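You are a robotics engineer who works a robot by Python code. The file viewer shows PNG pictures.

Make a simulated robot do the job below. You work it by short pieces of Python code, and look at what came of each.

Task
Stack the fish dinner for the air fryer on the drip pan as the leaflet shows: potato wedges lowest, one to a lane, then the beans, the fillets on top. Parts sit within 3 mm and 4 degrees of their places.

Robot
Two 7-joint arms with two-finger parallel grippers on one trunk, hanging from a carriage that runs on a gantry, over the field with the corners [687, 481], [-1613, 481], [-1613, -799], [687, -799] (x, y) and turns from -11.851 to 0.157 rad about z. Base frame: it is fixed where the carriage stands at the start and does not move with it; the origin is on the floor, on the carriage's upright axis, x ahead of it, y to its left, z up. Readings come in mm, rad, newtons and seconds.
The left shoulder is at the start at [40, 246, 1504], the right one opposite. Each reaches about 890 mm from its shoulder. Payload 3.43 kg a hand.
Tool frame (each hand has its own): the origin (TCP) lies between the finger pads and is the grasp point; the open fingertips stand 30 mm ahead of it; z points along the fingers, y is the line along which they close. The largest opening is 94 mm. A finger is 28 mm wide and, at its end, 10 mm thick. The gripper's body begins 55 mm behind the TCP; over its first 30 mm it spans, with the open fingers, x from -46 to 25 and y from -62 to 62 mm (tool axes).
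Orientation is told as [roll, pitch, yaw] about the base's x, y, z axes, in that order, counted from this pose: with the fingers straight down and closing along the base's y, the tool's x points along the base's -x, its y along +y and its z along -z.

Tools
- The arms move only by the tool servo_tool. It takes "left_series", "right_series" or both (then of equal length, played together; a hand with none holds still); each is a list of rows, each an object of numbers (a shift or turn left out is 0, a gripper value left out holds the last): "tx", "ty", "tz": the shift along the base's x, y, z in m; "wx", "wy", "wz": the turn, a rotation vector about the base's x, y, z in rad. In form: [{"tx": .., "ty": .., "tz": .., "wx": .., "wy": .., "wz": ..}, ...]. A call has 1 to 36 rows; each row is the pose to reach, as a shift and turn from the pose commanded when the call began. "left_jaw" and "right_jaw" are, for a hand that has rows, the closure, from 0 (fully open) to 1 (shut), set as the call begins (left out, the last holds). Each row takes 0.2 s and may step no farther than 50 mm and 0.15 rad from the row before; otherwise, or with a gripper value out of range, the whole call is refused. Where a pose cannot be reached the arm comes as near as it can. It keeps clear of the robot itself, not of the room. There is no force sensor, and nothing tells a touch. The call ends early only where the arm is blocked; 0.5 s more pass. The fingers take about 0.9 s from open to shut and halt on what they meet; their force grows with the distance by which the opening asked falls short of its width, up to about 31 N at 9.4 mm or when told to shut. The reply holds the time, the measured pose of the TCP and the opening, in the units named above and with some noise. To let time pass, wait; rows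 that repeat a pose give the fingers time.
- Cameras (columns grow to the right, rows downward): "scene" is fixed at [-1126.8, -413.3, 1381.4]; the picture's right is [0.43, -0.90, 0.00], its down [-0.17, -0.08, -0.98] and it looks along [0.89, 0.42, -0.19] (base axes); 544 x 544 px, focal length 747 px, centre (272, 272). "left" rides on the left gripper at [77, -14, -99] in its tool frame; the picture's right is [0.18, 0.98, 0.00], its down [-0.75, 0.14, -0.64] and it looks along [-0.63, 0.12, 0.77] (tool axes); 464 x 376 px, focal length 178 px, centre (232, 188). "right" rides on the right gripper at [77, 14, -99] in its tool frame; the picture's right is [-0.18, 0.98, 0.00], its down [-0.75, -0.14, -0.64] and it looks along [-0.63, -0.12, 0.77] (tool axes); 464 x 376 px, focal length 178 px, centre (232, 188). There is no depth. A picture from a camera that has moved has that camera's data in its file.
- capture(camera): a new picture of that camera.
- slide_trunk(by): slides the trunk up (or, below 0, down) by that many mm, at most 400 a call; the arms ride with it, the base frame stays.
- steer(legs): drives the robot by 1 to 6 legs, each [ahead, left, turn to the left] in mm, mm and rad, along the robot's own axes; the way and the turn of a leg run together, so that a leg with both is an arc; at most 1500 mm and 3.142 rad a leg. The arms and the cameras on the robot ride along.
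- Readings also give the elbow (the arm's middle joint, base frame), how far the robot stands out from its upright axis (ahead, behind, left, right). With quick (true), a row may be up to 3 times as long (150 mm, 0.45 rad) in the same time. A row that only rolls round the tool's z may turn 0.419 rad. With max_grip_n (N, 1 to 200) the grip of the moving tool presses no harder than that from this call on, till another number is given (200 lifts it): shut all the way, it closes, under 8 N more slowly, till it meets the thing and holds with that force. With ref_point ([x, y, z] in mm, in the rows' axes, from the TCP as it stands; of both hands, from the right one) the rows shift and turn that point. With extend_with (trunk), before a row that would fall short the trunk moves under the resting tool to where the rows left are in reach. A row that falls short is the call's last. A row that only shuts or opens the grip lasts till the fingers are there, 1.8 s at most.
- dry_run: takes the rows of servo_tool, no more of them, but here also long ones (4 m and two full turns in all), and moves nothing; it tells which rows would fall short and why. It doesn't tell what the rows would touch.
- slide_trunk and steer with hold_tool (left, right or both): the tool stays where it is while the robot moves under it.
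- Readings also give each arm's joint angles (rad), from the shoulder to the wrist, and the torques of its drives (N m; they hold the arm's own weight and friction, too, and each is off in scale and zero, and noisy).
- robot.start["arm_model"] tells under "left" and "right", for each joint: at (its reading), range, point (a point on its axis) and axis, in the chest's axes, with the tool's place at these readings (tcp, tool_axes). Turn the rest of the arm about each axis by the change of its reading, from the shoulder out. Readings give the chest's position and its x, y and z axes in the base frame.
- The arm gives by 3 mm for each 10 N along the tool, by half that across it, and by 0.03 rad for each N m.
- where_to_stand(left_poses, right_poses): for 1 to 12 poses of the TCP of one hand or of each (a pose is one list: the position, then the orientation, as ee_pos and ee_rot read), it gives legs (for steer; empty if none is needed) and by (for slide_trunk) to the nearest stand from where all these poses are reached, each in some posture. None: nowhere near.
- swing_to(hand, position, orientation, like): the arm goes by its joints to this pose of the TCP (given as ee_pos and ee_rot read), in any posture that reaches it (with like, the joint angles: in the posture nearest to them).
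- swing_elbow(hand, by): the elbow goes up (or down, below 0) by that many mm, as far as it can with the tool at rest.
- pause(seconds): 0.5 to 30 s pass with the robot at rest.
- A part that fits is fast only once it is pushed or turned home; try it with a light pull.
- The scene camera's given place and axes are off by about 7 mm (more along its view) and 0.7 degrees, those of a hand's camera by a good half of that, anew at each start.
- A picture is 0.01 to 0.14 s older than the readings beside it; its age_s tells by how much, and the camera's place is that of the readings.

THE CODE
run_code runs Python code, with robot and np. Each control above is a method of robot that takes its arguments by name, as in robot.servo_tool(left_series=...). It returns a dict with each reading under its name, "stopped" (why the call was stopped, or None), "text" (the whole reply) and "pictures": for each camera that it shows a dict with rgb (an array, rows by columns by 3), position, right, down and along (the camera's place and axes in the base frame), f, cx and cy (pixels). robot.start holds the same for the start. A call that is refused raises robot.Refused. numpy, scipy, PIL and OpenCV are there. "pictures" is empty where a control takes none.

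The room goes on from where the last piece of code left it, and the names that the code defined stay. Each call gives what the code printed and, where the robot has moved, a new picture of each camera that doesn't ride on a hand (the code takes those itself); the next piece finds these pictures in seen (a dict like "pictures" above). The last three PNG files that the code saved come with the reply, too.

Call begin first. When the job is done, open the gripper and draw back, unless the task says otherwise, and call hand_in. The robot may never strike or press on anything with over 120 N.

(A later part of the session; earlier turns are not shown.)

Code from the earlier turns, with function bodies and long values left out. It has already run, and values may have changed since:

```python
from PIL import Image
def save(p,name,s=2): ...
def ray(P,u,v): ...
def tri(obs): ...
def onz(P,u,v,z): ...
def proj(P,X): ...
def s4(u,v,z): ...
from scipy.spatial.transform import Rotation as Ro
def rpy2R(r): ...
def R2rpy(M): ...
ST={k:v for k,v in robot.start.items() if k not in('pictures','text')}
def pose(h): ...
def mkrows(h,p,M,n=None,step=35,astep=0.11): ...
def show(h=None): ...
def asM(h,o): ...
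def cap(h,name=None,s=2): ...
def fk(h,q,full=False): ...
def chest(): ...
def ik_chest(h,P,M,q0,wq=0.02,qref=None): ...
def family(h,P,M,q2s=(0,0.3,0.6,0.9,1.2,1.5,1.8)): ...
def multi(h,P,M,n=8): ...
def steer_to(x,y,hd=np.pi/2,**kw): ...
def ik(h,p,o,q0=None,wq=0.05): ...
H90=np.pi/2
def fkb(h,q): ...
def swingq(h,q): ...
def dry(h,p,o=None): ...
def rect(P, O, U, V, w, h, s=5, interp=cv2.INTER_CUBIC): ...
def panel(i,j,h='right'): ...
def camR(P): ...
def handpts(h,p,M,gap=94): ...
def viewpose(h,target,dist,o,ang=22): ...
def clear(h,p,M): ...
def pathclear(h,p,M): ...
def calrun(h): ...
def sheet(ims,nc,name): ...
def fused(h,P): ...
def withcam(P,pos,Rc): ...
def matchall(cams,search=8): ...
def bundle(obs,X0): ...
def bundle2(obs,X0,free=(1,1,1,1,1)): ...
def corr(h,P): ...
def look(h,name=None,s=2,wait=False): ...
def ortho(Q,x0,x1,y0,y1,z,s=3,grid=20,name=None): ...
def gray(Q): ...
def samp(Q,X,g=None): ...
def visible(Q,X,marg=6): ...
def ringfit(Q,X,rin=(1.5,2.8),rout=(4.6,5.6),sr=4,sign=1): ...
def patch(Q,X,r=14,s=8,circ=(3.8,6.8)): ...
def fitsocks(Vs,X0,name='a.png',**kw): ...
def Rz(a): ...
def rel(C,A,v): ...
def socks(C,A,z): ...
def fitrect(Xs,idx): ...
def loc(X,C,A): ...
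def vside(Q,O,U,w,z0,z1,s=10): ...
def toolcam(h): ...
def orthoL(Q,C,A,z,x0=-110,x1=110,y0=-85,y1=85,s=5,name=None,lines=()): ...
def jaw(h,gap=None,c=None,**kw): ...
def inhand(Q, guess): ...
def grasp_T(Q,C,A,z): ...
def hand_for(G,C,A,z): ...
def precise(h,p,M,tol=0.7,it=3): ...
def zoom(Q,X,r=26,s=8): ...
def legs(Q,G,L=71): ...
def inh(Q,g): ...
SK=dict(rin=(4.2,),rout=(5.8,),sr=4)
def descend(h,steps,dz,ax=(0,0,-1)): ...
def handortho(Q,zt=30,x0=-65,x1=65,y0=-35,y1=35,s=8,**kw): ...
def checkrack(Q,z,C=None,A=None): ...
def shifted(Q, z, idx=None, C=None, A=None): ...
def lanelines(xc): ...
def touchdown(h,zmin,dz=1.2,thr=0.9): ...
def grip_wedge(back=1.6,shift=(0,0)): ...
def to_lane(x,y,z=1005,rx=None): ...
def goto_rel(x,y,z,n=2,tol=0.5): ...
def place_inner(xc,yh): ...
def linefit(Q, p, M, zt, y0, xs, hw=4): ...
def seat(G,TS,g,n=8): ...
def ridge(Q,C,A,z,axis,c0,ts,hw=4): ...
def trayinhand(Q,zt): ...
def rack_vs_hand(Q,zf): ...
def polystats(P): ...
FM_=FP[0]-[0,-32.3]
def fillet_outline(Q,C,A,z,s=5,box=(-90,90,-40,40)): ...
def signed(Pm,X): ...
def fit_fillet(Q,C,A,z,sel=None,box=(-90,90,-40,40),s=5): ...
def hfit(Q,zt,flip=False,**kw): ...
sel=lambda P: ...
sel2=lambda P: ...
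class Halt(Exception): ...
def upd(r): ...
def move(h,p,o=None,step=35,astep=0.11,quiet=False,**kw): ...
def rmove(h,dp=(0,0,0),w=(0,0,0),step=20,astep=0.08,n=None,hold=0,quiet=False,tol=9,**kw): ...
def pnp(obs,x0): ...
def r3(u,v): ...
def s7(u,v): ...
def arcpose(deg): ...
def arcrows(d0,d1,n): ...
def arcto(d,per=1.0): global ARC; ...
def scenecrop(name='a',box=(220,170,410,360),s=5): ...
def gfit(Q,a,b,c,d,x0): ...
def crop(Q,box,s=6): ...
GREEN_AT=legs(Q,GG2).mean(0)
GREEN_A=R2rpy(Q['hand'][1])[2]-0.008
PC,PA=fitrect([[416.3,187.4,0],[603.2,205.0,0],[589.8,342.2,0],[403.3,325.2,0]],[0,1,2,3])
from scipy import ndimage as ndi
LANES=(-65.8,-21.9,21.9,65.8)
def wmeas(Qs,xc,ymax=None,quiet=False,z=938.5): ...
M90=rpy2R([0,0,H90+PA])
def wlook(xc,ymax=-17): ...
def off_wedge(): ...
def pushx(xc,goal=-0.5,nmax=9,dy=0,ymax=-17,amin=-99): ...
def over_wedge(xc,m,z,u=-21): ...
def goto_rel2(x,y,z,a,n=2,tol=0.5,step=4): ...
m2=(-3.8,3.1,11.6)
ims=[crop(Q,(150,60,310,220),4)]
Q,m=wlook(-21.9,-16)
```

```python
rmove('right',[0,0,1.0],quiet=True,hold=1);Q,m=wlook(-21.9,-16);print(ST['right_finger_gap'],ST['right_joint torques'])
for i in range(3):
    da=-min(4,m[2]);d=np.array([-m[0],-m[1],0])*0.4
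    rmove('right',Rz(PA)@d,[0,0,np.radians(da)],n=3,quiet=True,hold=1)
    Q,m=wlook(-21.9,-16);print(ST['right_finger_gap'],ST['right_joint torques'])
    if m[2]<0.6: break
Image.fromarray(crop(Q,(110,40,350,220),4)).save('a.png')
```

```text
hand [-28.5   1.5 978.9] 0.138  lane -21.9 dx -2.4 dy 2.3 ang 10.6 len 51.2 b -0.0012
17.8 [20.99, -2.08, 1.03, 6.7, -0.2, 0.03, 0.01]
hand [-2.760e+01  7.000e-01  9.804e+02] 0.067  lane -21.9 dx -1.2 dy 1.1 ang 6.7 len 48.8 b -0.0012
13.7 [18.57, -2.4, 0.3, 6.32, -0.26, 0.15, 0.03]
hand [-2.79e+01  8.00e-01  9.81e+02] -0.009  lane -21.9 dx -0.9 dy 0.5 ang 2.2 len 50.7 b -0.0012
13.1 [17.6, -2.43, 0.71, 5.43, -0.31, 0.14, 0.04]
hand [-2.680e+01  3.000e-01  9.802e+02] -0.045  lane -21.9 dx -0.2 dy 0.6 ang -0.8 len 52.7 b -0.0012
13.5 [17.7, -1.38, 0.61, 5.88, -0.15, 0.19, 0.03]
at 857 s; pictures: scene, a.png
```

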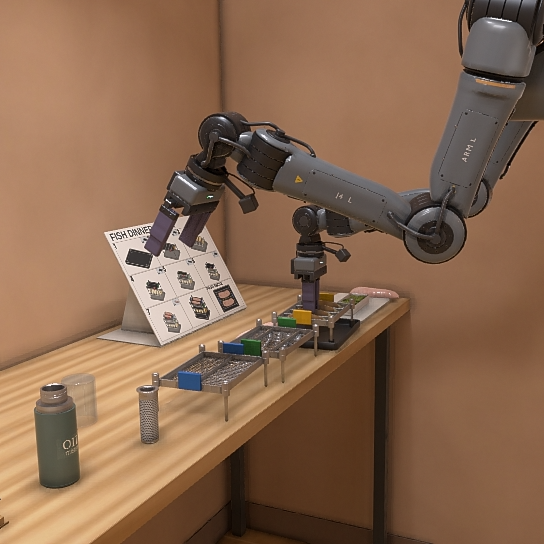

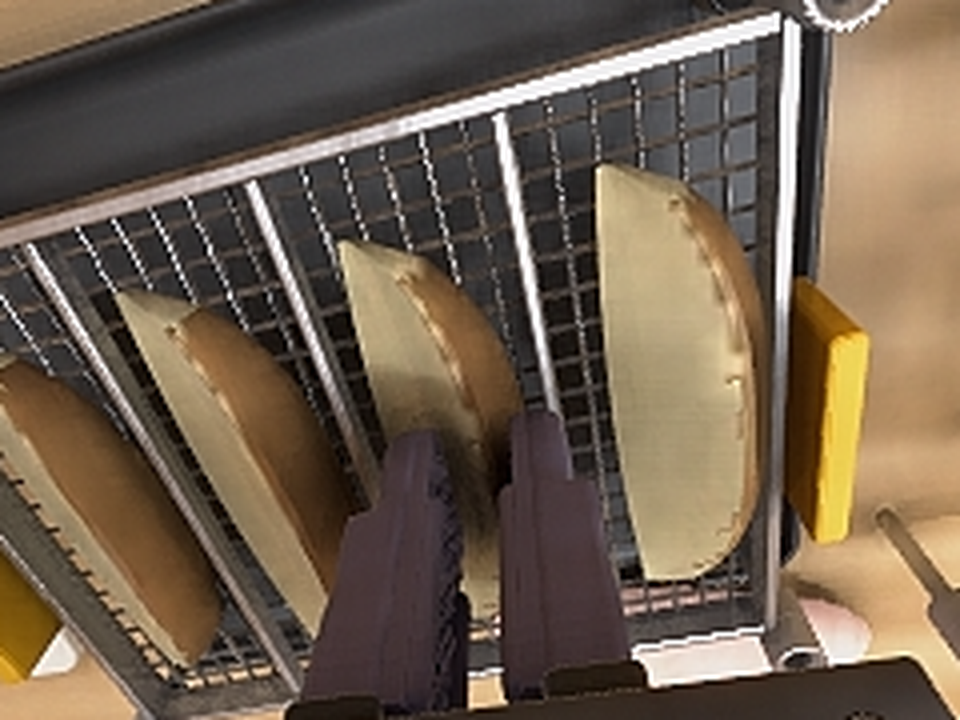

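```python
jaw('right',gap=26)
Q,m=wlook(-21.9,-16)
rmove('right',[0,0,28],step=6,quiet=True)
jaw('right',gap=94)
def wsurvey(lanes=LANES,name='a'):
    ims=[];ms=[]
    for xc in lanes:
        move('right',rel(PC,PA,[xc+14,14,1015]),M90,step=20,quiet=True);Qs=shifted(look('right',wait=True),957.8)
        ms.append(wmeas(Qs,xc));ims.append(orthoL(Qs,PC,PA,938,xc-26,xc+26,-70,70,s=7,lines=lanelines(xc)))
    sheet(ims,len(ims),name+'.png');return ms
ms=wsurvey()
```

```text
right gap 25.9
hand [-2.740e+01 -8.000e-01  9.787e+02] -0.044  lane -21.9 dx -0.1 dy 0.6 ang -0.7 len 109.2 b -0.0012
right gap 93.9
lane -65.8 dx -6.6 dy -0.7 ang 0.9 len 98.2 b -0.0013
lane -21.9 dx 0.4 dy 1.6 ang -1.2 len 98.5 b -0.0011
lane 21.9 dx 0.8 dy -0.7 ang 1.7 len 98.0 b -0.0010
lane 65.8 dx -0.5 dy 0.6 ang 0.8 len 97.8 b -0.0008
at 868 s; pictures: scene, a.png
```

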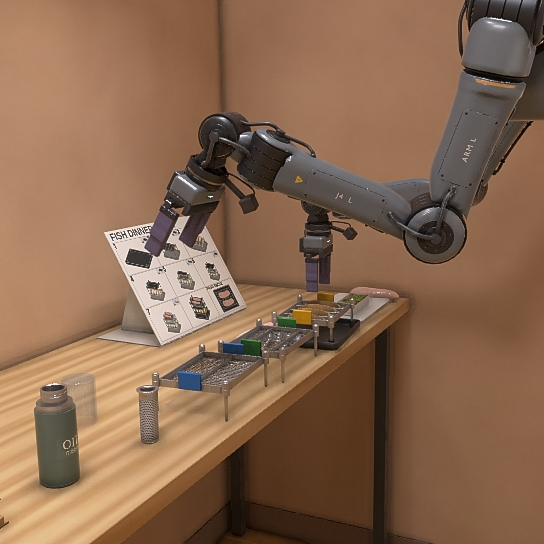

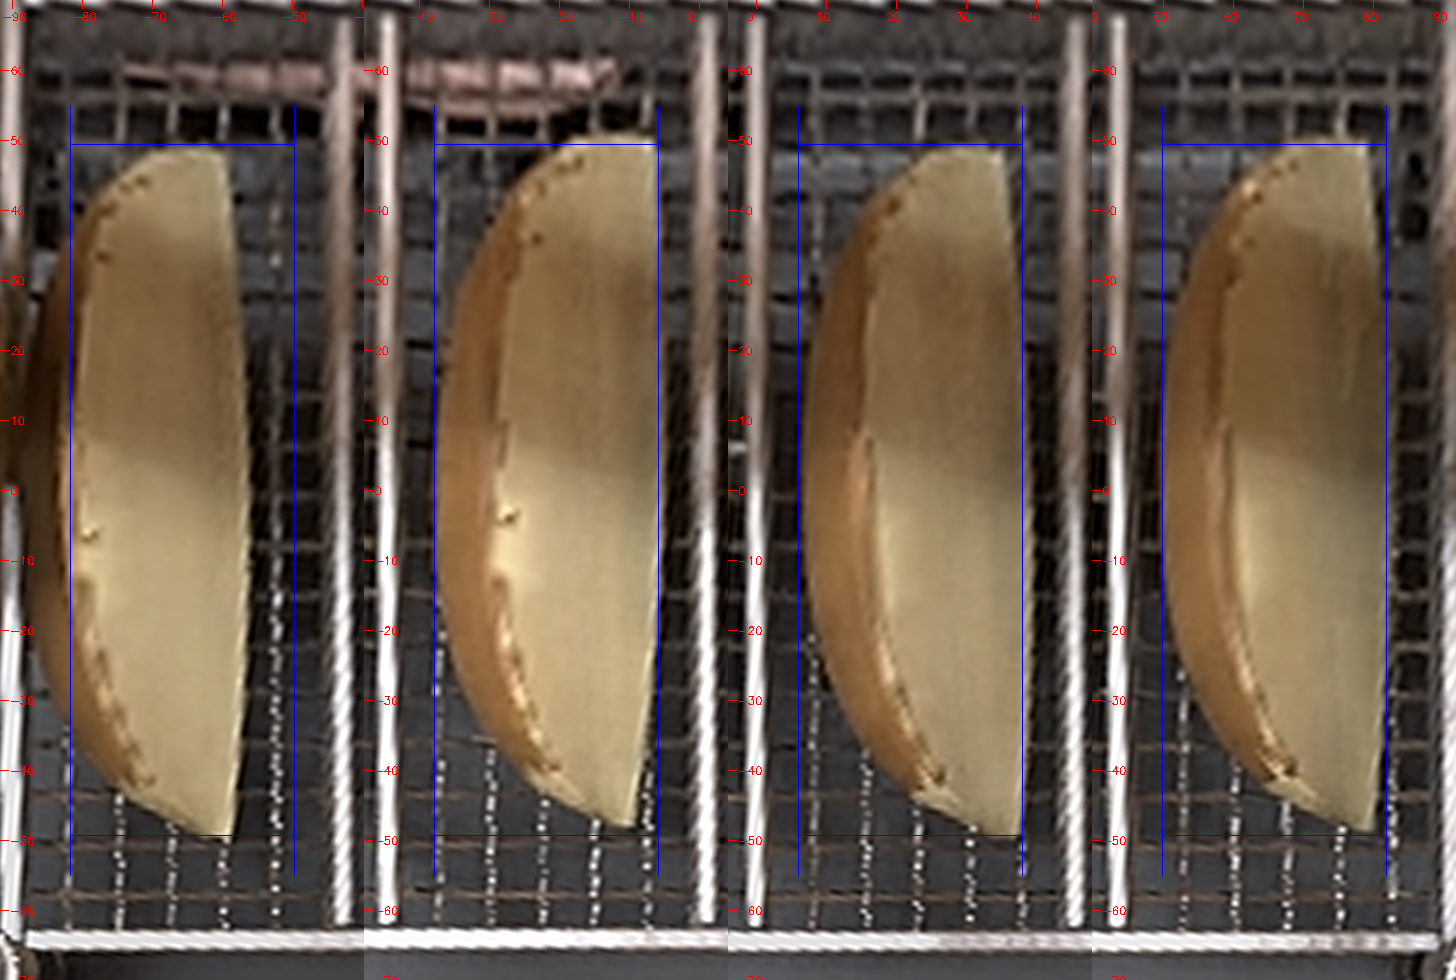

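```python
jaw('right',gap=55)
M0_=rpy2R([0,0,PA])
move('right',rel(PC,PA,[-99.5,-0.5,1015]),M0_,step=20)
def goto0(x,y,z,n=2,tol=0.6,zr=957.8,step=4,M=None):
    M=rpy2R([0,0,PA]) if M is None else M
    for i in range(n):
        Q=shifted(look('right',wait=True),zr);d=rel(PC,PA,[x,y,z])-Q['hand'][0];w=Ro.from_matrix(M@Q['hand'][1].T).as_rotvec()
        if np.abs(d[:2]).max()<tol and abs(d[2])<0.8 and np.linalg.norm(w)<0.008: break
        rmove('right',d,w*np.array([.5,.5,.8]),step=step,astep=0.04,quiet=True,hold=1)
    Q0=look('right',wait=True);checkrack(Q0,zr);Q=shifted(Q0,zr);print(loc(Q['hand'][0],PC,PA),np.degrees(R2rpy(Q['hand'][1]@M.T@rpy2R([0,0,0]))).round(1),ST['right_joint torques']);return Q
Q=goto0(-99.5,-0.5,1001);save(Q,'a.png')
```

```text
right gap 54.5
right [402.3, 255.4, 1015.4] [0.004, 0.0, 0.096] gap 54.5 elb [444.3, -78.2, 1251.8] q [0.417, -0.173, -0.248, 1.087, 0.922, -1.501, 0.852]
[-9.8800e+01  1.0000e-01  1.0017e+03] [-0.   0.3  0.1] [21.19, -6.23, 0.01, 6.95, -0.15, 0.13, 0.02]
at 881 s; pictures: scene, a.png
```

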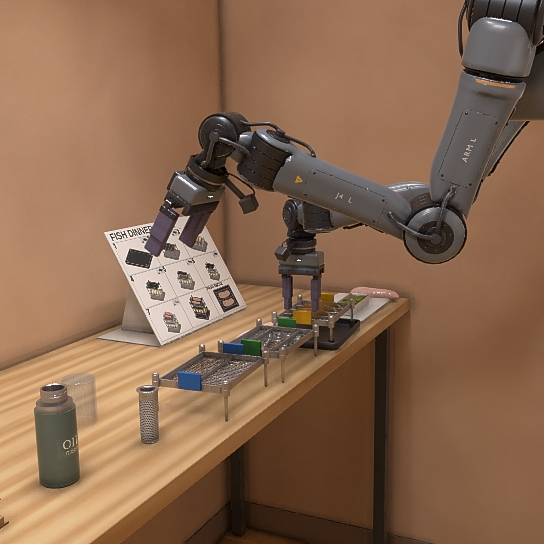

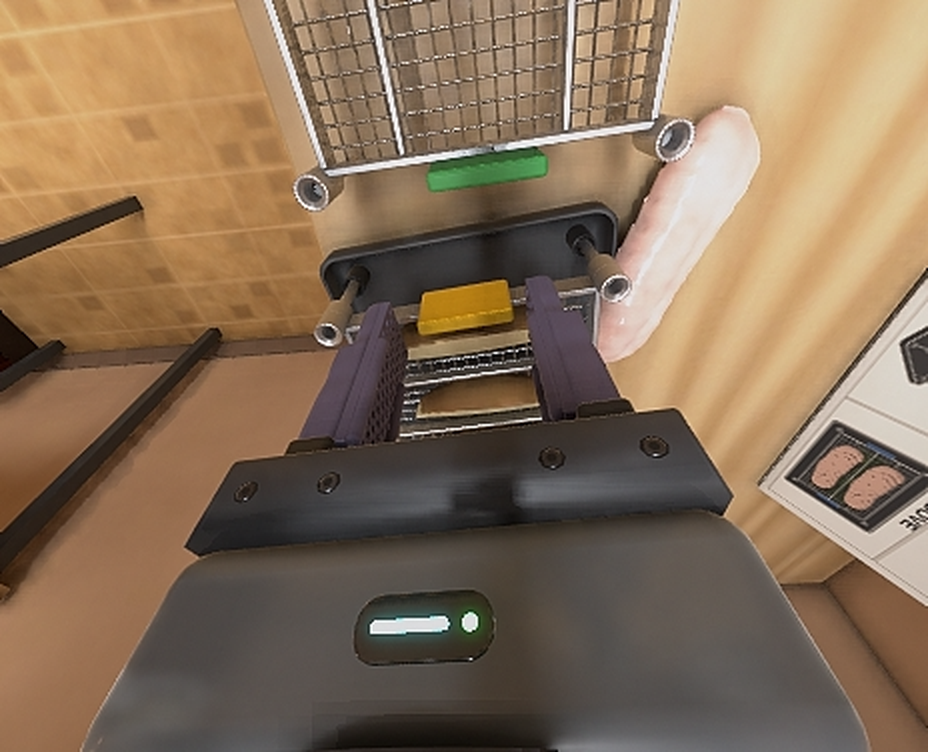

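```python
def refit(Q,z,idx):
    X=socks(PC,PA,z)[list(idx)];ds=[ringfit(Q,x,**SK) for x in X];d=np.mean([c-x for (c,s),x in zip(ds,X) if s>0.15] or [np.zeros(3)],0)
    R=dict(Q);R['position']=Q['position']-d;R['hand']=(Q['hand'][0]-d,Q['hand'][1]);R['d']=d;R['sc']=[round(float(s),2) for c,s in ds];return R
def edge1(Q):
    s=6;R=Rz(PA);im=rect(Q,rel(PC,PA,[-64,-18,938.5]),R[:,0],R[:,1],20,36,s=s).astype(float)
    f=ndi.gaussian_filter(((im[...,0]+im[...,1])/2-im[...,2]).mean(0),1.0);g=np.gradient(f);return -64+(g.argmin()+.5)/s
Q=refit(look('right'),957.8,(0,3));print(Q['d'],Q['sc'],loc(Q['hand'][0],PC,PA),edge1(Q))
rmove('right',rel(PC,PA,[-99,-0.5,981.3])-Q['hand'][0],step=4,quiet=True,hold=1)
for i in range(10):
    Q=refit(look('right'),957.8,(0,3));e=edge1(Q);h=loc(Q['hand'][0],PC,PA);print(Q['d'].round(1),Q['sc'],h,round(e,1),ST['right_joint torques'][:4])
    if e>-50.6 or h[0]>-88.5: break
    rmove('right',Rz(PA)@[min(1.5,max(0.7,-49.8-e)),0,0],quiet=True,hold=1)
Image.fromarray(crop(Q,(130,100,350,240),5)).save('a.png')
```

```text
[0.1 0.6 0. ] [0.31, 0.37] [-9.9000e+01 -4.0000e-01  1.0017e+03] -55.75
[1.  0.5 0. ] [0.33, 0.33] [-9.890e+01 -8.000e-01  9.799e+02] -56.4 [21.94, -6.91, -0.1, 7.35]
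[ 0.2 -0.2  0. ] [0.27, 0.28] [-9.680e+01 -9.000e-01  9.804e+02] -55.9 [21.33, -5.91, -0.42, 7.02]
[-0.8  0.3  0. ] [0.31, 0.31] [-9.51e+01 -9.00e-01  9.79e+02] -56.4 [22.24, -6.24, -0.27, 6.68]
[-0.1  0.8  0. ] [0.37, 0.32] [-94.5  -1.1 980.1] -56.1 [21.23, -6.07, -0.17, 7.16]
[0.1 0.3 0. ] [0.37, 0.35] [-93.5  -1.  980.1] -55.2 [22.01, -5.64, -0.08, 6.68]
[0.9 1.5 0. ] [0.42, 0.3] [-91.1  -1.2 980.1] -52.4 [22.05, -5.81, -0.3, 6.94]
[0.2 0.7 0. ] [0.31, 0.29] [-89.3  -1.5 979.9] -50.8 [22.25, -6.45, -0.2, 6.95]
[0.4 0.9 0. ] [0.43, 0.33] [-8.880e+01 -7.000e-01  9.801e+02] -50.2 [21.93, -5.44, 0.12, 6.49]
at 887 s; pictures: scene, a.png
```

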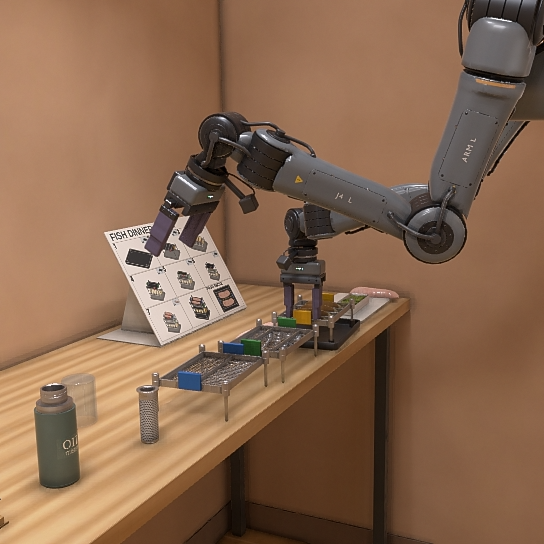

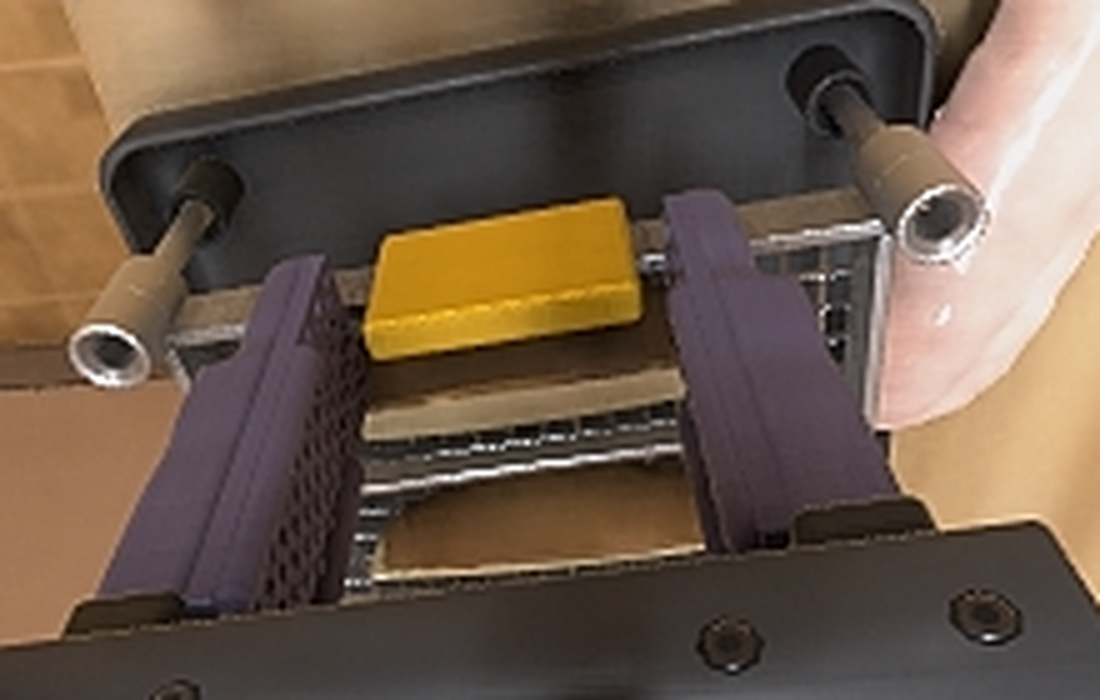

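```python
rmove('right',Rz(PA)@[-3,0,1.5],quiet=True,hold=1);rmove('right',[0,0,34],step=6,quiet=True)
jaw('right',gap=94)
ms=wsurvey()
```

```text
right gap 93.3
lane -65.8 dx -1.3 dy -0.4 ang 0.4 len 98.8 b -0.0011
lane -21.9 dx 0.2 dy 1.8 ang -1.2 len 98.5 b -0.0011
lane 21.9 dx 1.1 dy -0.5 ang 1.6 len 97.7 b -0.0010
lane 65.8 dx -0.7 dy 0.8 ang 0.9 len 97.8 b -0.0006
at 899 s; pictures: scene, a.png
```

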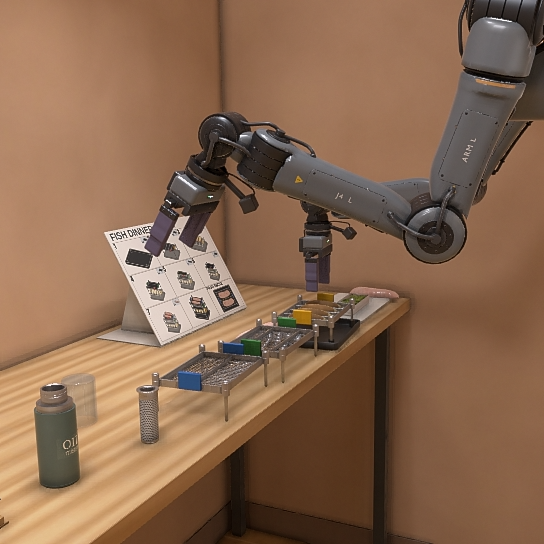

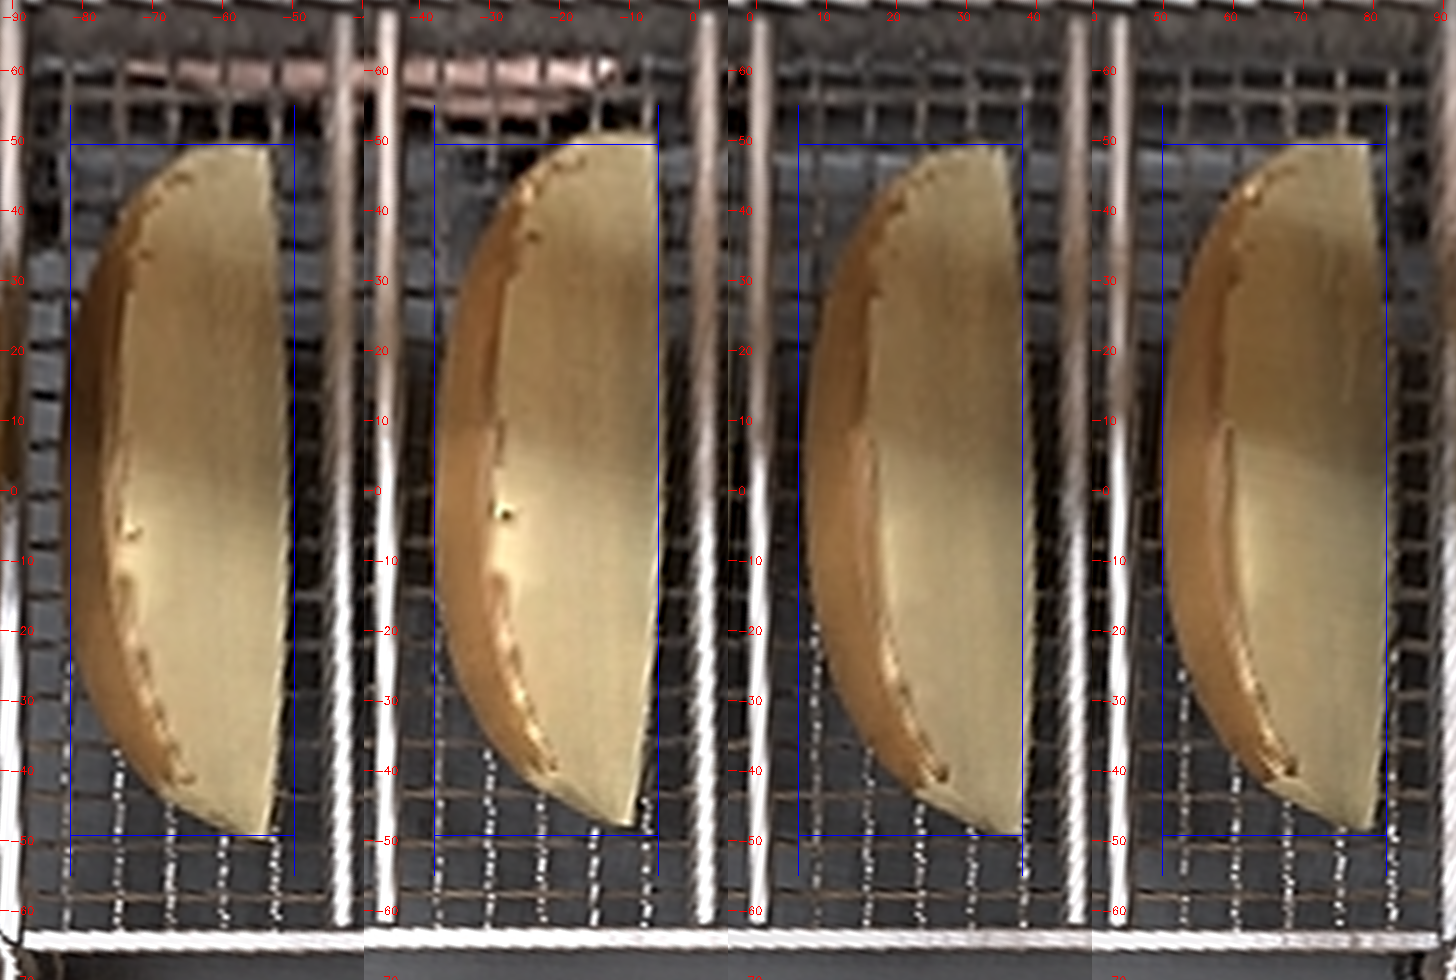

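```python
jaw('right',gap=26)
m2=(0.3,1.7,-1.2)
Q=goto_rel2(*over_wedge(-21.9,m2,1000),n=1,step=12)
Q=goto_rel2(*over_wedge(-21.9,m2,993));m0=wmeas(Q,-21.9,ymax=-16)
Q=goto_rel2(*over_wedge(-21.9,m2,978.5));m0=wmeas(Q,-21.9,ymax=-16)
jaw('right',gap=15.5,max_grip_n=3);upd(robot.pause(seconds=0.5))
Q,m=wlook(-21.9,-16)
for i in range(3):
    rmove('right',Rz(PA)@[-m[0]*0.5,-0.8,0.2],[0,0,np.radians(0.7 if m[2]<-0.3 else 0)],n=2,quiet=True,hold=1)
    Q,m=wlook(-21.9,-16)
    if m[1]<m0[1]-1.0: break
jaw('right',gap=26)
Q,m=wlook(-21.9,-16)
rmove('right',[0,0,30],step=6,quiet=True)
jaw('right',gap=94)
ms=wsurvey()
```

```text
right gap 26.0
[ -25.7    1.8 1001.8] -1.4 [21.24, -2.06, 0.7, 7.21, -0.2, 0.12, 0.04]
[-27.    2.2 992.7] -1.3 [21.14, -2.04, 0.46, 7.58, -0.15, 0.15, 0.05]
lane -21.9 dx 0.3 dy 0.8 ang -1.0 len 100.2 b -0.0012
[-26.8   1.2 978.9] -0.9 [21.12, -2.23, 0.87, 7.55, -0.09, 0.13, 0.01]
lane -21.9 dx -0.1 dy 0.5 ang -0.5 len 60.7 b -0.0012
right gap 15.1
hand [-26.3   2.8 980.1] -0.015  lane -21.9 dx 0.9 dy 1.9 ang -0.1 len 51.7 b -0.0012
hand [-26.7   2.1 980.9] -0.015  lane -21.9 dx 1.0 dy 1.8 ang -0.3 len 52.7 b -0.0012
hand [-27.1   1.2 979.2] -0.014  lane -21.9 dx -0.3 dy 0.5 ang -0.1 len 51.3 b -0.0012
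hand [-27.4  -0.  980.8] -0.015  lane -21.9 dx -0.1 dy -0.5 ang -0.5 len 53.7 b -0.0012
right gap 26.2
hand [-2.710e+01 -8.000e-01  9.791e+02] -0.015  lane -21.9 dx -0.5 dy -0.9 ang -0.1 len 108.3 b -0.0012
right gap 93.9
lane -65.8 dx -1.3 dy -0.4 ang 0.5 len 98.5 b -0.0012
lane -21.9 dx 0.3 dy -0.1 ang -0.8 len 98.0 b -0.0011
lane 21.9 dx 0.8 dy -0.5 ang 1.5 len 97.8 b -0.0010
lane 65.8 dx -0.7 dy 0.6 ang 0.9 len 97.2 b -0.0006
at 932 s; pictures: scene, a.png
```

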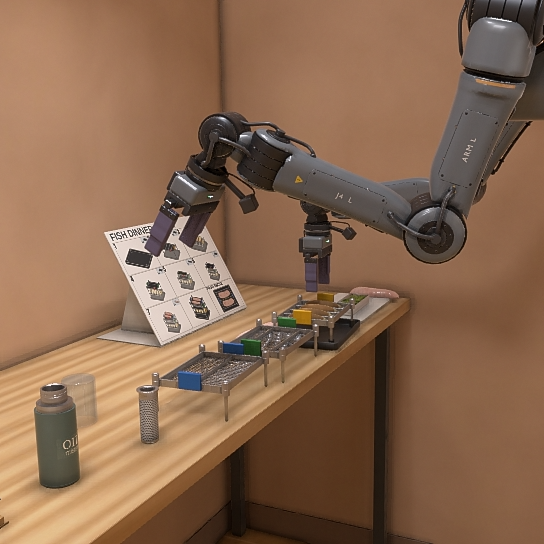

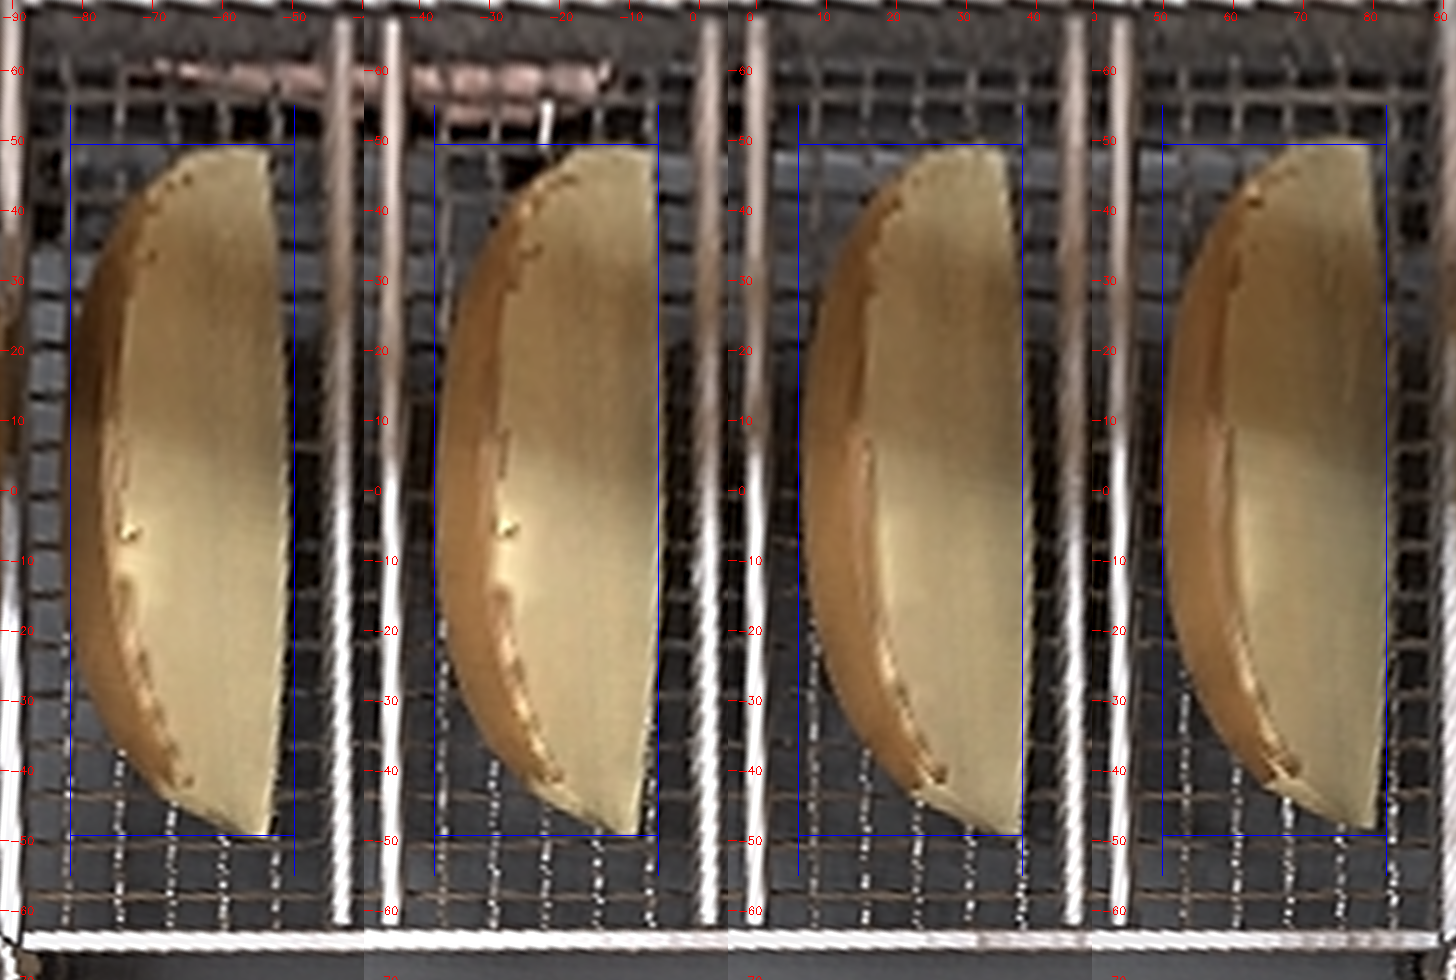

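```python
jaw('right',gap=80)
move('right',rel(PC,PA,[0,0,1030]),[0,0,GREEN_A],step=20)
steer_to(10,-285);show()
def over_rack(C,A,zs,xo=-14):
    M=rpy2R([0,0,A]);move('right',rel(C,A,[xo,0,zs+45]),M,step=15,quiet=True)
    Q=look('right',wait=True);X=socks(C,A,zs)[[0,3]];c=np.array([ringfit(Q,x,**SK)[0] for x in X]);print((c-X).round(1))
    d=c[1]-c[0];A2=np.arctan2(-d[0],d[1]);C2=c.mean(0)+Rz(A2)@[94,0,0]
    l=[ridge(Q,C2,A2,zs-9.2,0,y,np.arange(-80,20,8),hw=3) for y in(-64.1,64.1)];print(l)
    da=(l[0][0]+l[1][0])/2;A3=A2+0.6*da;C3=c.mean(0)+Rz(A3)@[94,0,0]
    print(C3.round(1),round(A2,4),round(A3,4));return C3,A3,Q
Cg,Ag,Q=over_rack(GREEN_AT,GREEN_A,951.8);save(Q,'a.png')
```

```text
right gap 81.9
right [503.8, 262.4, 1030.6] [0.0, 0.004, 0.036] gap 80.9 elb [488.9, -69.4, 1247.6] q [0.426, -0.047, -0.127, 1.152, 0.923, -1.587, 0.749]
robot [13.2, -284.0, 1.568] [12.7, -283.8, 1544.4]
left [-318.5, 273.6, 1210.8] [0.002, -0.549, 1.568] gap 94.2 elb [-208.9, -133.6, 1222.8] q [0.239, -0.11, 0.347, 1.888, -0.218, -1.56, -0.143]
right [256.0, 258.5, 1031.0] [0.001, 0.004, 0.034] gap 80.9 elb [238.1, -76.2, 1248.0] q [0.426, -0.047, -0.127, 1.152, 0.923, -1.587, 0.747]
[[-0.3  0.3  0. ]
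 [-0.4 -0.2  0. ]]
[(np.float64(0.0046), np.float64(-63.35), np.float64(0.08)), (np.float64(0.0261), np.float64(65.85), np.float64(0.67))]
[258.3 266.7 951.8] 0.0365 0.0457
at 942 s; pictures: scene, a.png
```

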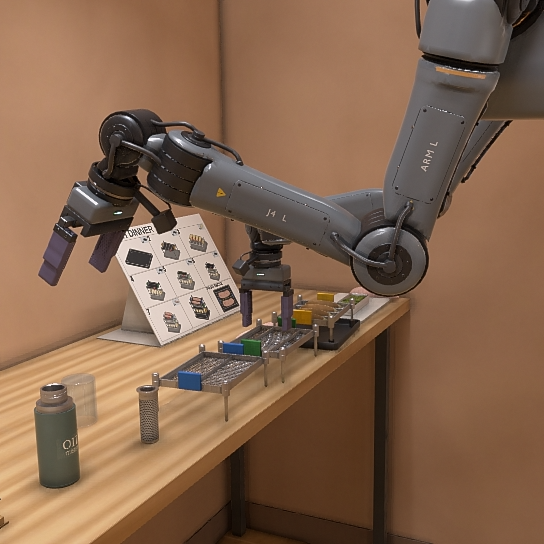

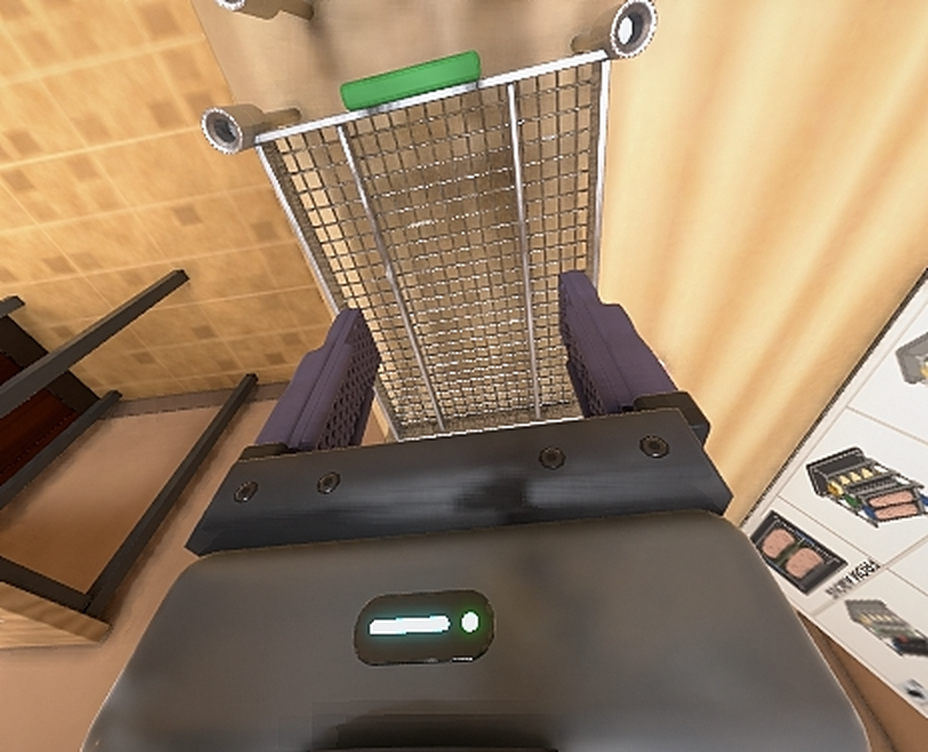

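```python
Cg=np.array([258.3,266.0,0]);Ag=0.038;Mg=rpy2R([0,0,Ag])
Q=precise('right',rel(Cg,Ag,[-14,0,985]),Mg,it=2)
rmove('right',[0,0,-19],step=5,quiet=True)
Q=touchdown('right',959.5)
rmove('right',[0,0,1.8],quiet=True,hold=1)
jaw('right',c=1.0,max_grip_n=28);upd(robot.pause(seconds=0.6));print(ST['right_finger_gap'])
Q=look('right');GG3=grasp_T(shifted(Q,951.8,C=Cg,A=Ag),Cg,Ag,951.8)
rmove('right',[0,0,7],step=2.5,quiet=True);rmove('right',[-8,-15,0],[0,0,-0.012],step=4,quiet=True);rmove('right',[0,0,-3],quiet=True)
Q=touchdown('right',958,dz=1.5,thr=0.8);print(legs(Q,GG3).round(1))
rmove('right',[0,0,1.8],quiet=True,hold=1)
Q=look('right');GREEN_AT=legs(Q,GG3).mean(0);GREEN_A=Ag-0.012
jaw('right',gap=80)
rmove('right',[0,0,35],step=8)
Q=look('right','a',wait=True);checkrack(Q,951.8,GREEN_AT,GREEN_A)
rmove('right',[0,0,30],step=20)
```

```text
err [-0.9 -1.4 -0.1] [-0.0051 -0.0017 -0.0026]
965.6 [244.  264.7 965.6] [-0.28 -0.14]
964.4 [242.9 265.4 964.5] [-0.32  0.22]
963.2 [242.9 264.8 962.8] [-0.05 -0.11]
962.0 [243.9 263.8 962.3] [-0.01  0.29]
960.8 [243.5 264.5 962.4] [ 1.6  -0.04]
959.6 [243.3 265.1 960.9] [2.78 1.12]
right gap 67.2
67.2
962.9 [235.3 249.9 963.3] [-0.31  0.34]
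961.4 [235.9 250.  962.6] [-0.29  0.31]
959.9 [237.1 250.6 961.3] [0.34 0.7 ]
958.4 [237.  251.  961.3] [2.94 0.64]
[[159.2 180.4 881.2]
 [347.1 185.5 881.2]
 [343.3 323.5 881.2]
 [155.4 318.4 881.2]]
right gap 80.3
right [236.2, 248.6, 997.2] [-0.003, 0.003, 0.027] gap 80.4 elb [212.7, -83.4, 1250.7] q [0.408, -0.127, -0.058, 1.079, 0.901, -1.454, 0.749]
  socket 0 [-0.1 -0.5  0. ] 0.47
  socket 3 [-0.6 -0.6  0. ] 0.51
right [237.3, 250.0, 1026.2] [-0.003, 0.003, 0.027] gap 80.4 elb [228.9, -84.0, 1246.7] q [0.408, -0.07, -0.164, 1.157, 0.979, -1.574, 0.74]
at 963 s; pictures: scene, a.png
```

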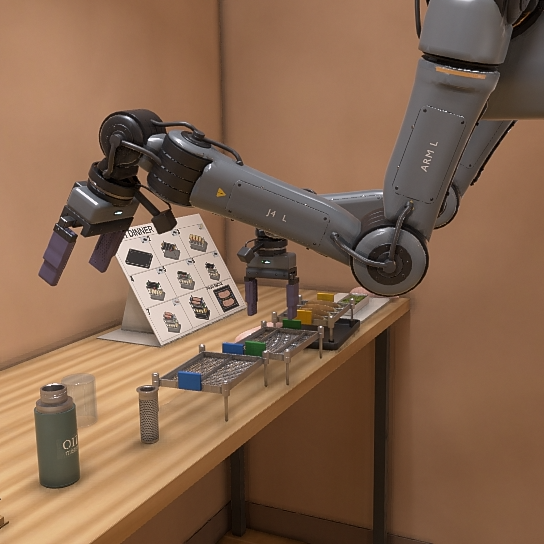

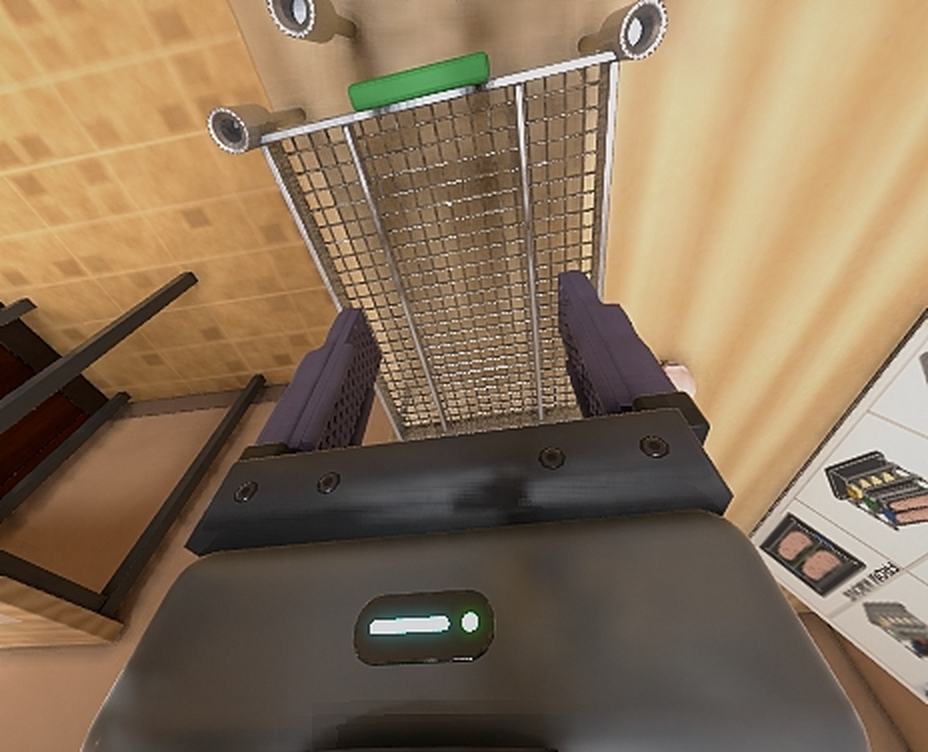

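```python
steer_to(165,-150);show()
AF=np.radians(-19);CF=np.array([422,371,0.])
jaw('right',gap=66)
move('right',rel(CF,AF,[-40,0,1000]),[0,0,AF],step=15)
F_c=look('right','a',wait=True)
print(FM_.min(0),FM_.max(0))
handortho(F_c,zt=110,x0=-70,x1=130,y0=-80,y1=50,s=6,name='b',lines=[((-14,-33),(14,-33)),((-14,-43),(14,-43)),((-14,-53),(14,-53)),((-14,33),(14,33))])
dry('right',rel(CF,AF,[-40,0,910]),[0,0,AF])
```

```text
robot [163.9, -147.4, 1.57] [166.9, -149.6, 1544.1]
left [-167.7, 408.0, 1209.7] [0.002, -0.548, 1.573] gap 94.2 elb [-53.7, -1.4, 1224.9] q [0.239, -0.11, 0.347, 1.888, -0.218, -1.56, -0.143]
right [388.5, 385.5, 1025.5] [-0.004, 0.001, 0.032] gap 80.4 elb [384.3, 52.1, 1246.3] q [0.408, -0.07, -0.164, 1.155, 0.979, -1.574, 0.74]
right gap 66.5
right [383.8, 383.8, 1000.1] [-0.004, 0.002, -0.337] gap 66.5 elb [354.4, 64.3, 1258.1] q [0.442, -0.166, -0.028, 1.04, 1.059, -1.415, 0.949]
[-70.51975052 -25.24166667] [71.89189189 23.925     ]
every row is in reach
at 969 s; pictures: scene, a.png, b.png
```

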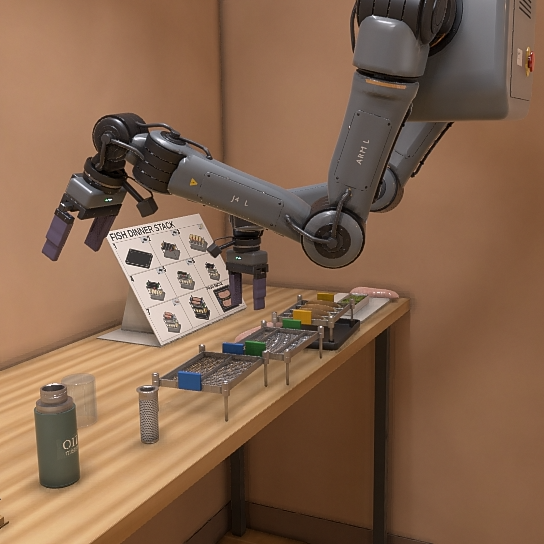

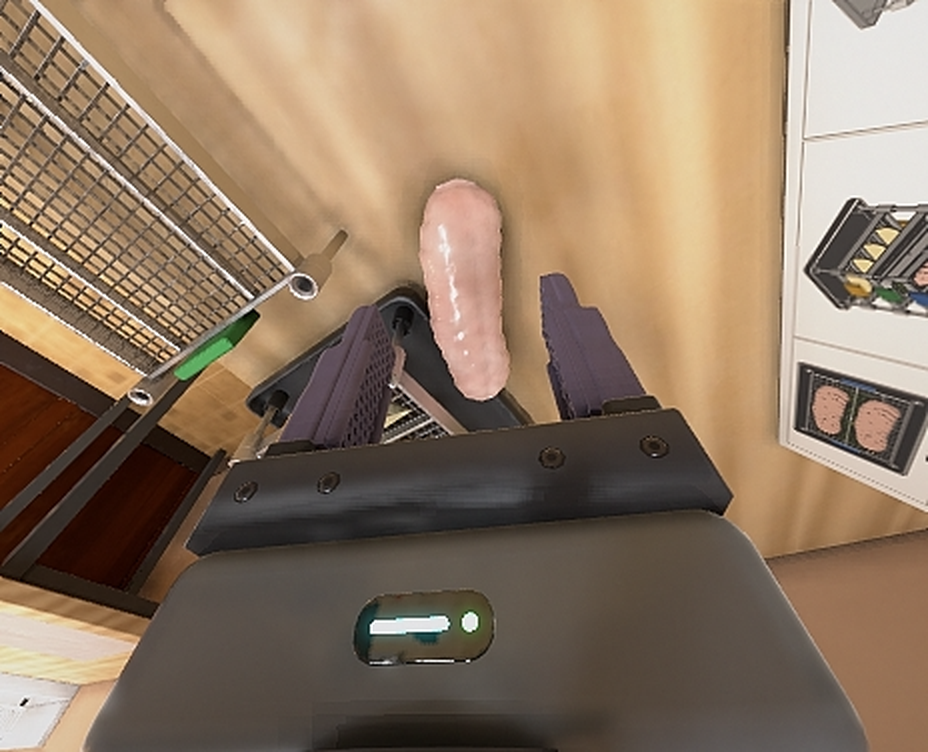

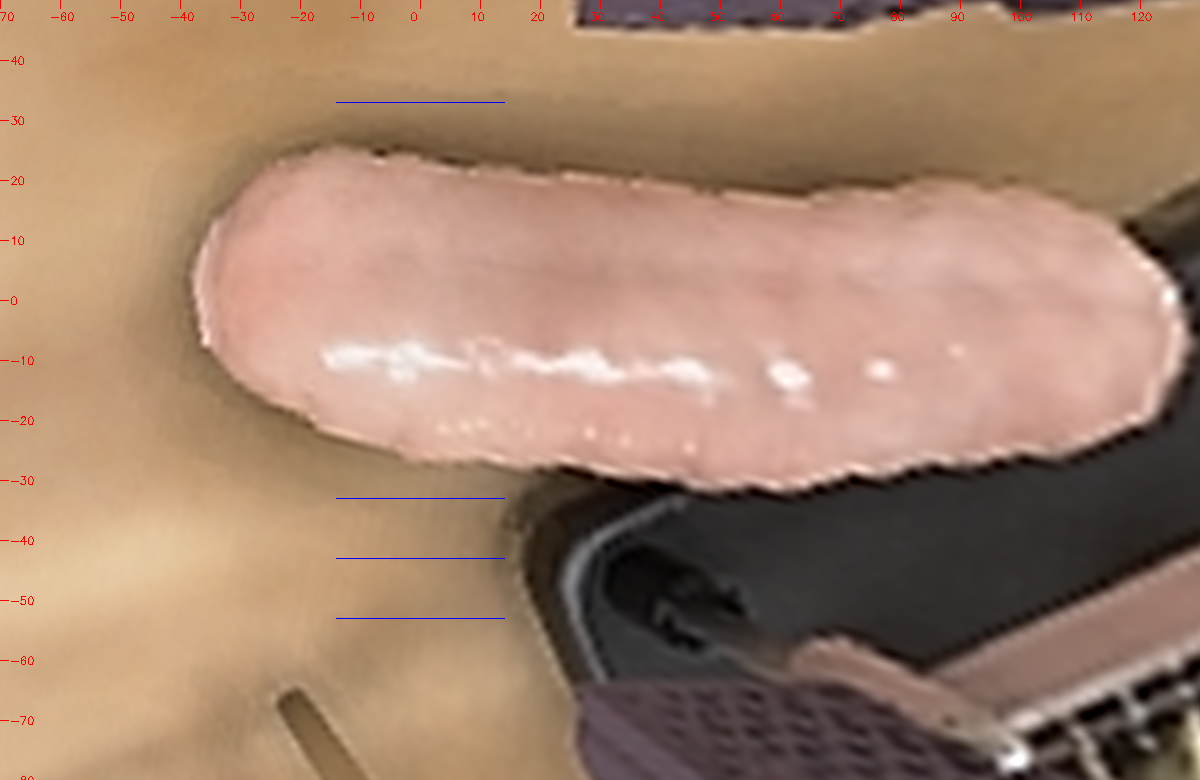

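```python
MF=rpy2R([0,0,AF]);p0=F_c['hand'][0]+Rz(AF)@[-2.5,-1.5,0]
jaw('right',gap=63)
move('right',[p0[0],p0[1],960],MF,step=8,quiet=True)
Q=precise('right',np.array([p0[0],p0[1],940]),MF,it=2)
handortho(Q,zt=50,x0=-60,x1=110,y0=-70,y1=50,s=6,name='b',lines=[((-14,-31.5),(14,-31.5)),((-14,-41.5),(14,-41.5)),((-14,31.5),(14,31.5))]);save(Q,'a.png')
```

```text
right gap 63.6
err [-0.1  0.1  0.6] [-0.0043  0.003  -0.002 ]
at 974 s; pictures: scene, b.png, a.png
```

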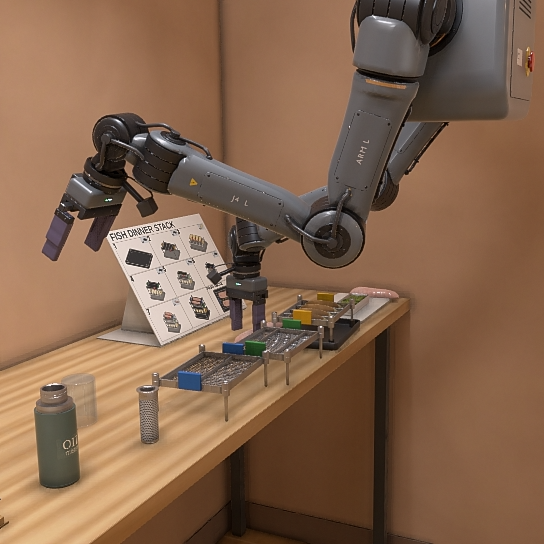

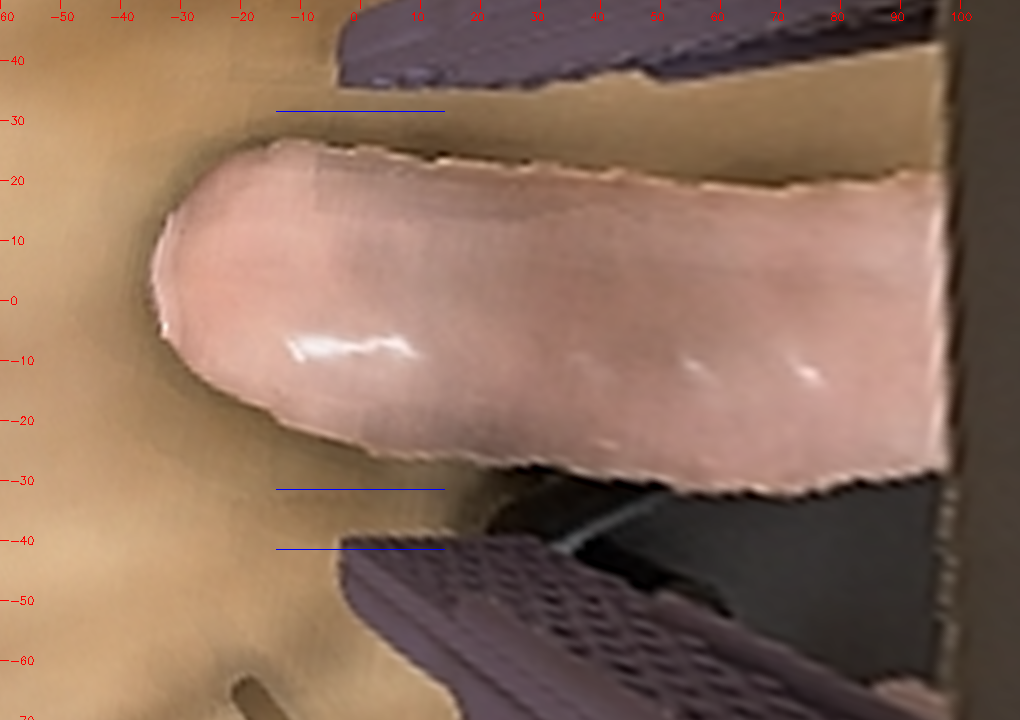

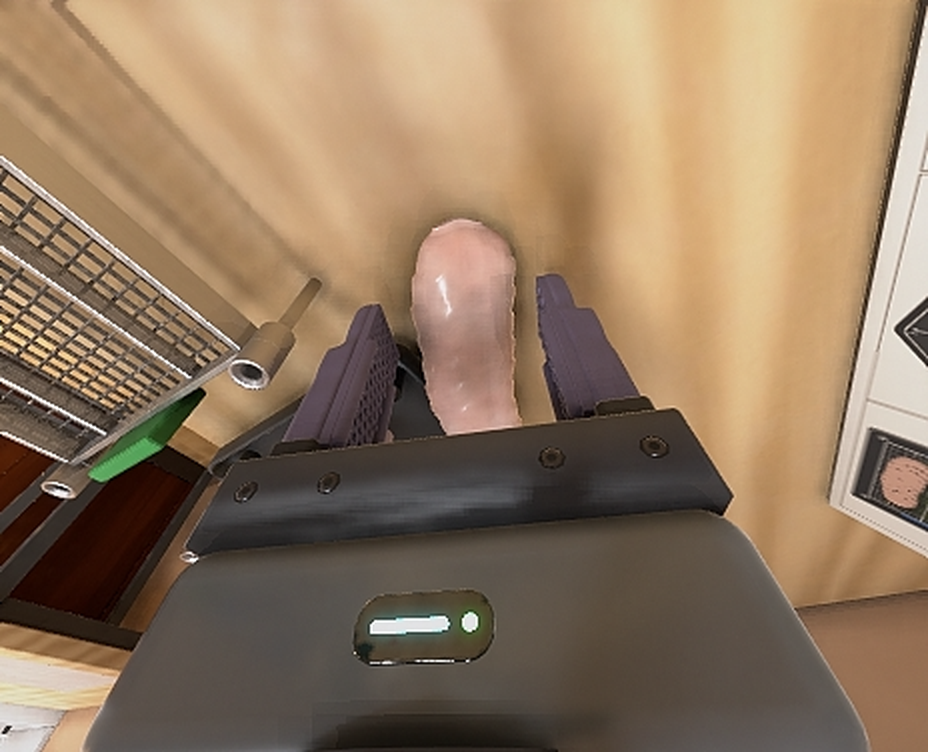

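```python
rmove('right',[0,0,0],[0,0,-0.10],n=3,quiet=True)
rmove('right',[0,0,-25],step=5)
Q=touchdown('right',909.5,dz=1.2)
rmove('right',[0,0,2.2],quiet=True,hold=1)
jaw('right',c=1,max_grip_n=10);upd(robot.pause(seconds=0.7));print(ST['right_finger_gap'])
Q=look('right','a');print(Q['hand'][0])
```

```text
right [381.7, 384.7, 914.4] [-0.005, 0.001, -0.436] gap 63.6 elb [342.6, 86.0, 1272.9] q [0.531, -0.23, 0.284, 0.7, 0.738, -1.061, 1.197]
913.5 [381.6 384.3 913.3] [-0.55  0.42]
912.3 [379.7 384.6 912.4] [-0.6   0.11]
911.1 [380.3 384.4 910.5] [-1.48  0.3 ]
909.9 [380.2 384.5 910.1] [0.27 0.41]
908.7 [380.4 385.  910.2] [1.44 1.01]
right gap 48.6
48.6
[380.01008335 384.71734953 910.29777663]
at 982 s; pictures: scene, a.png
```

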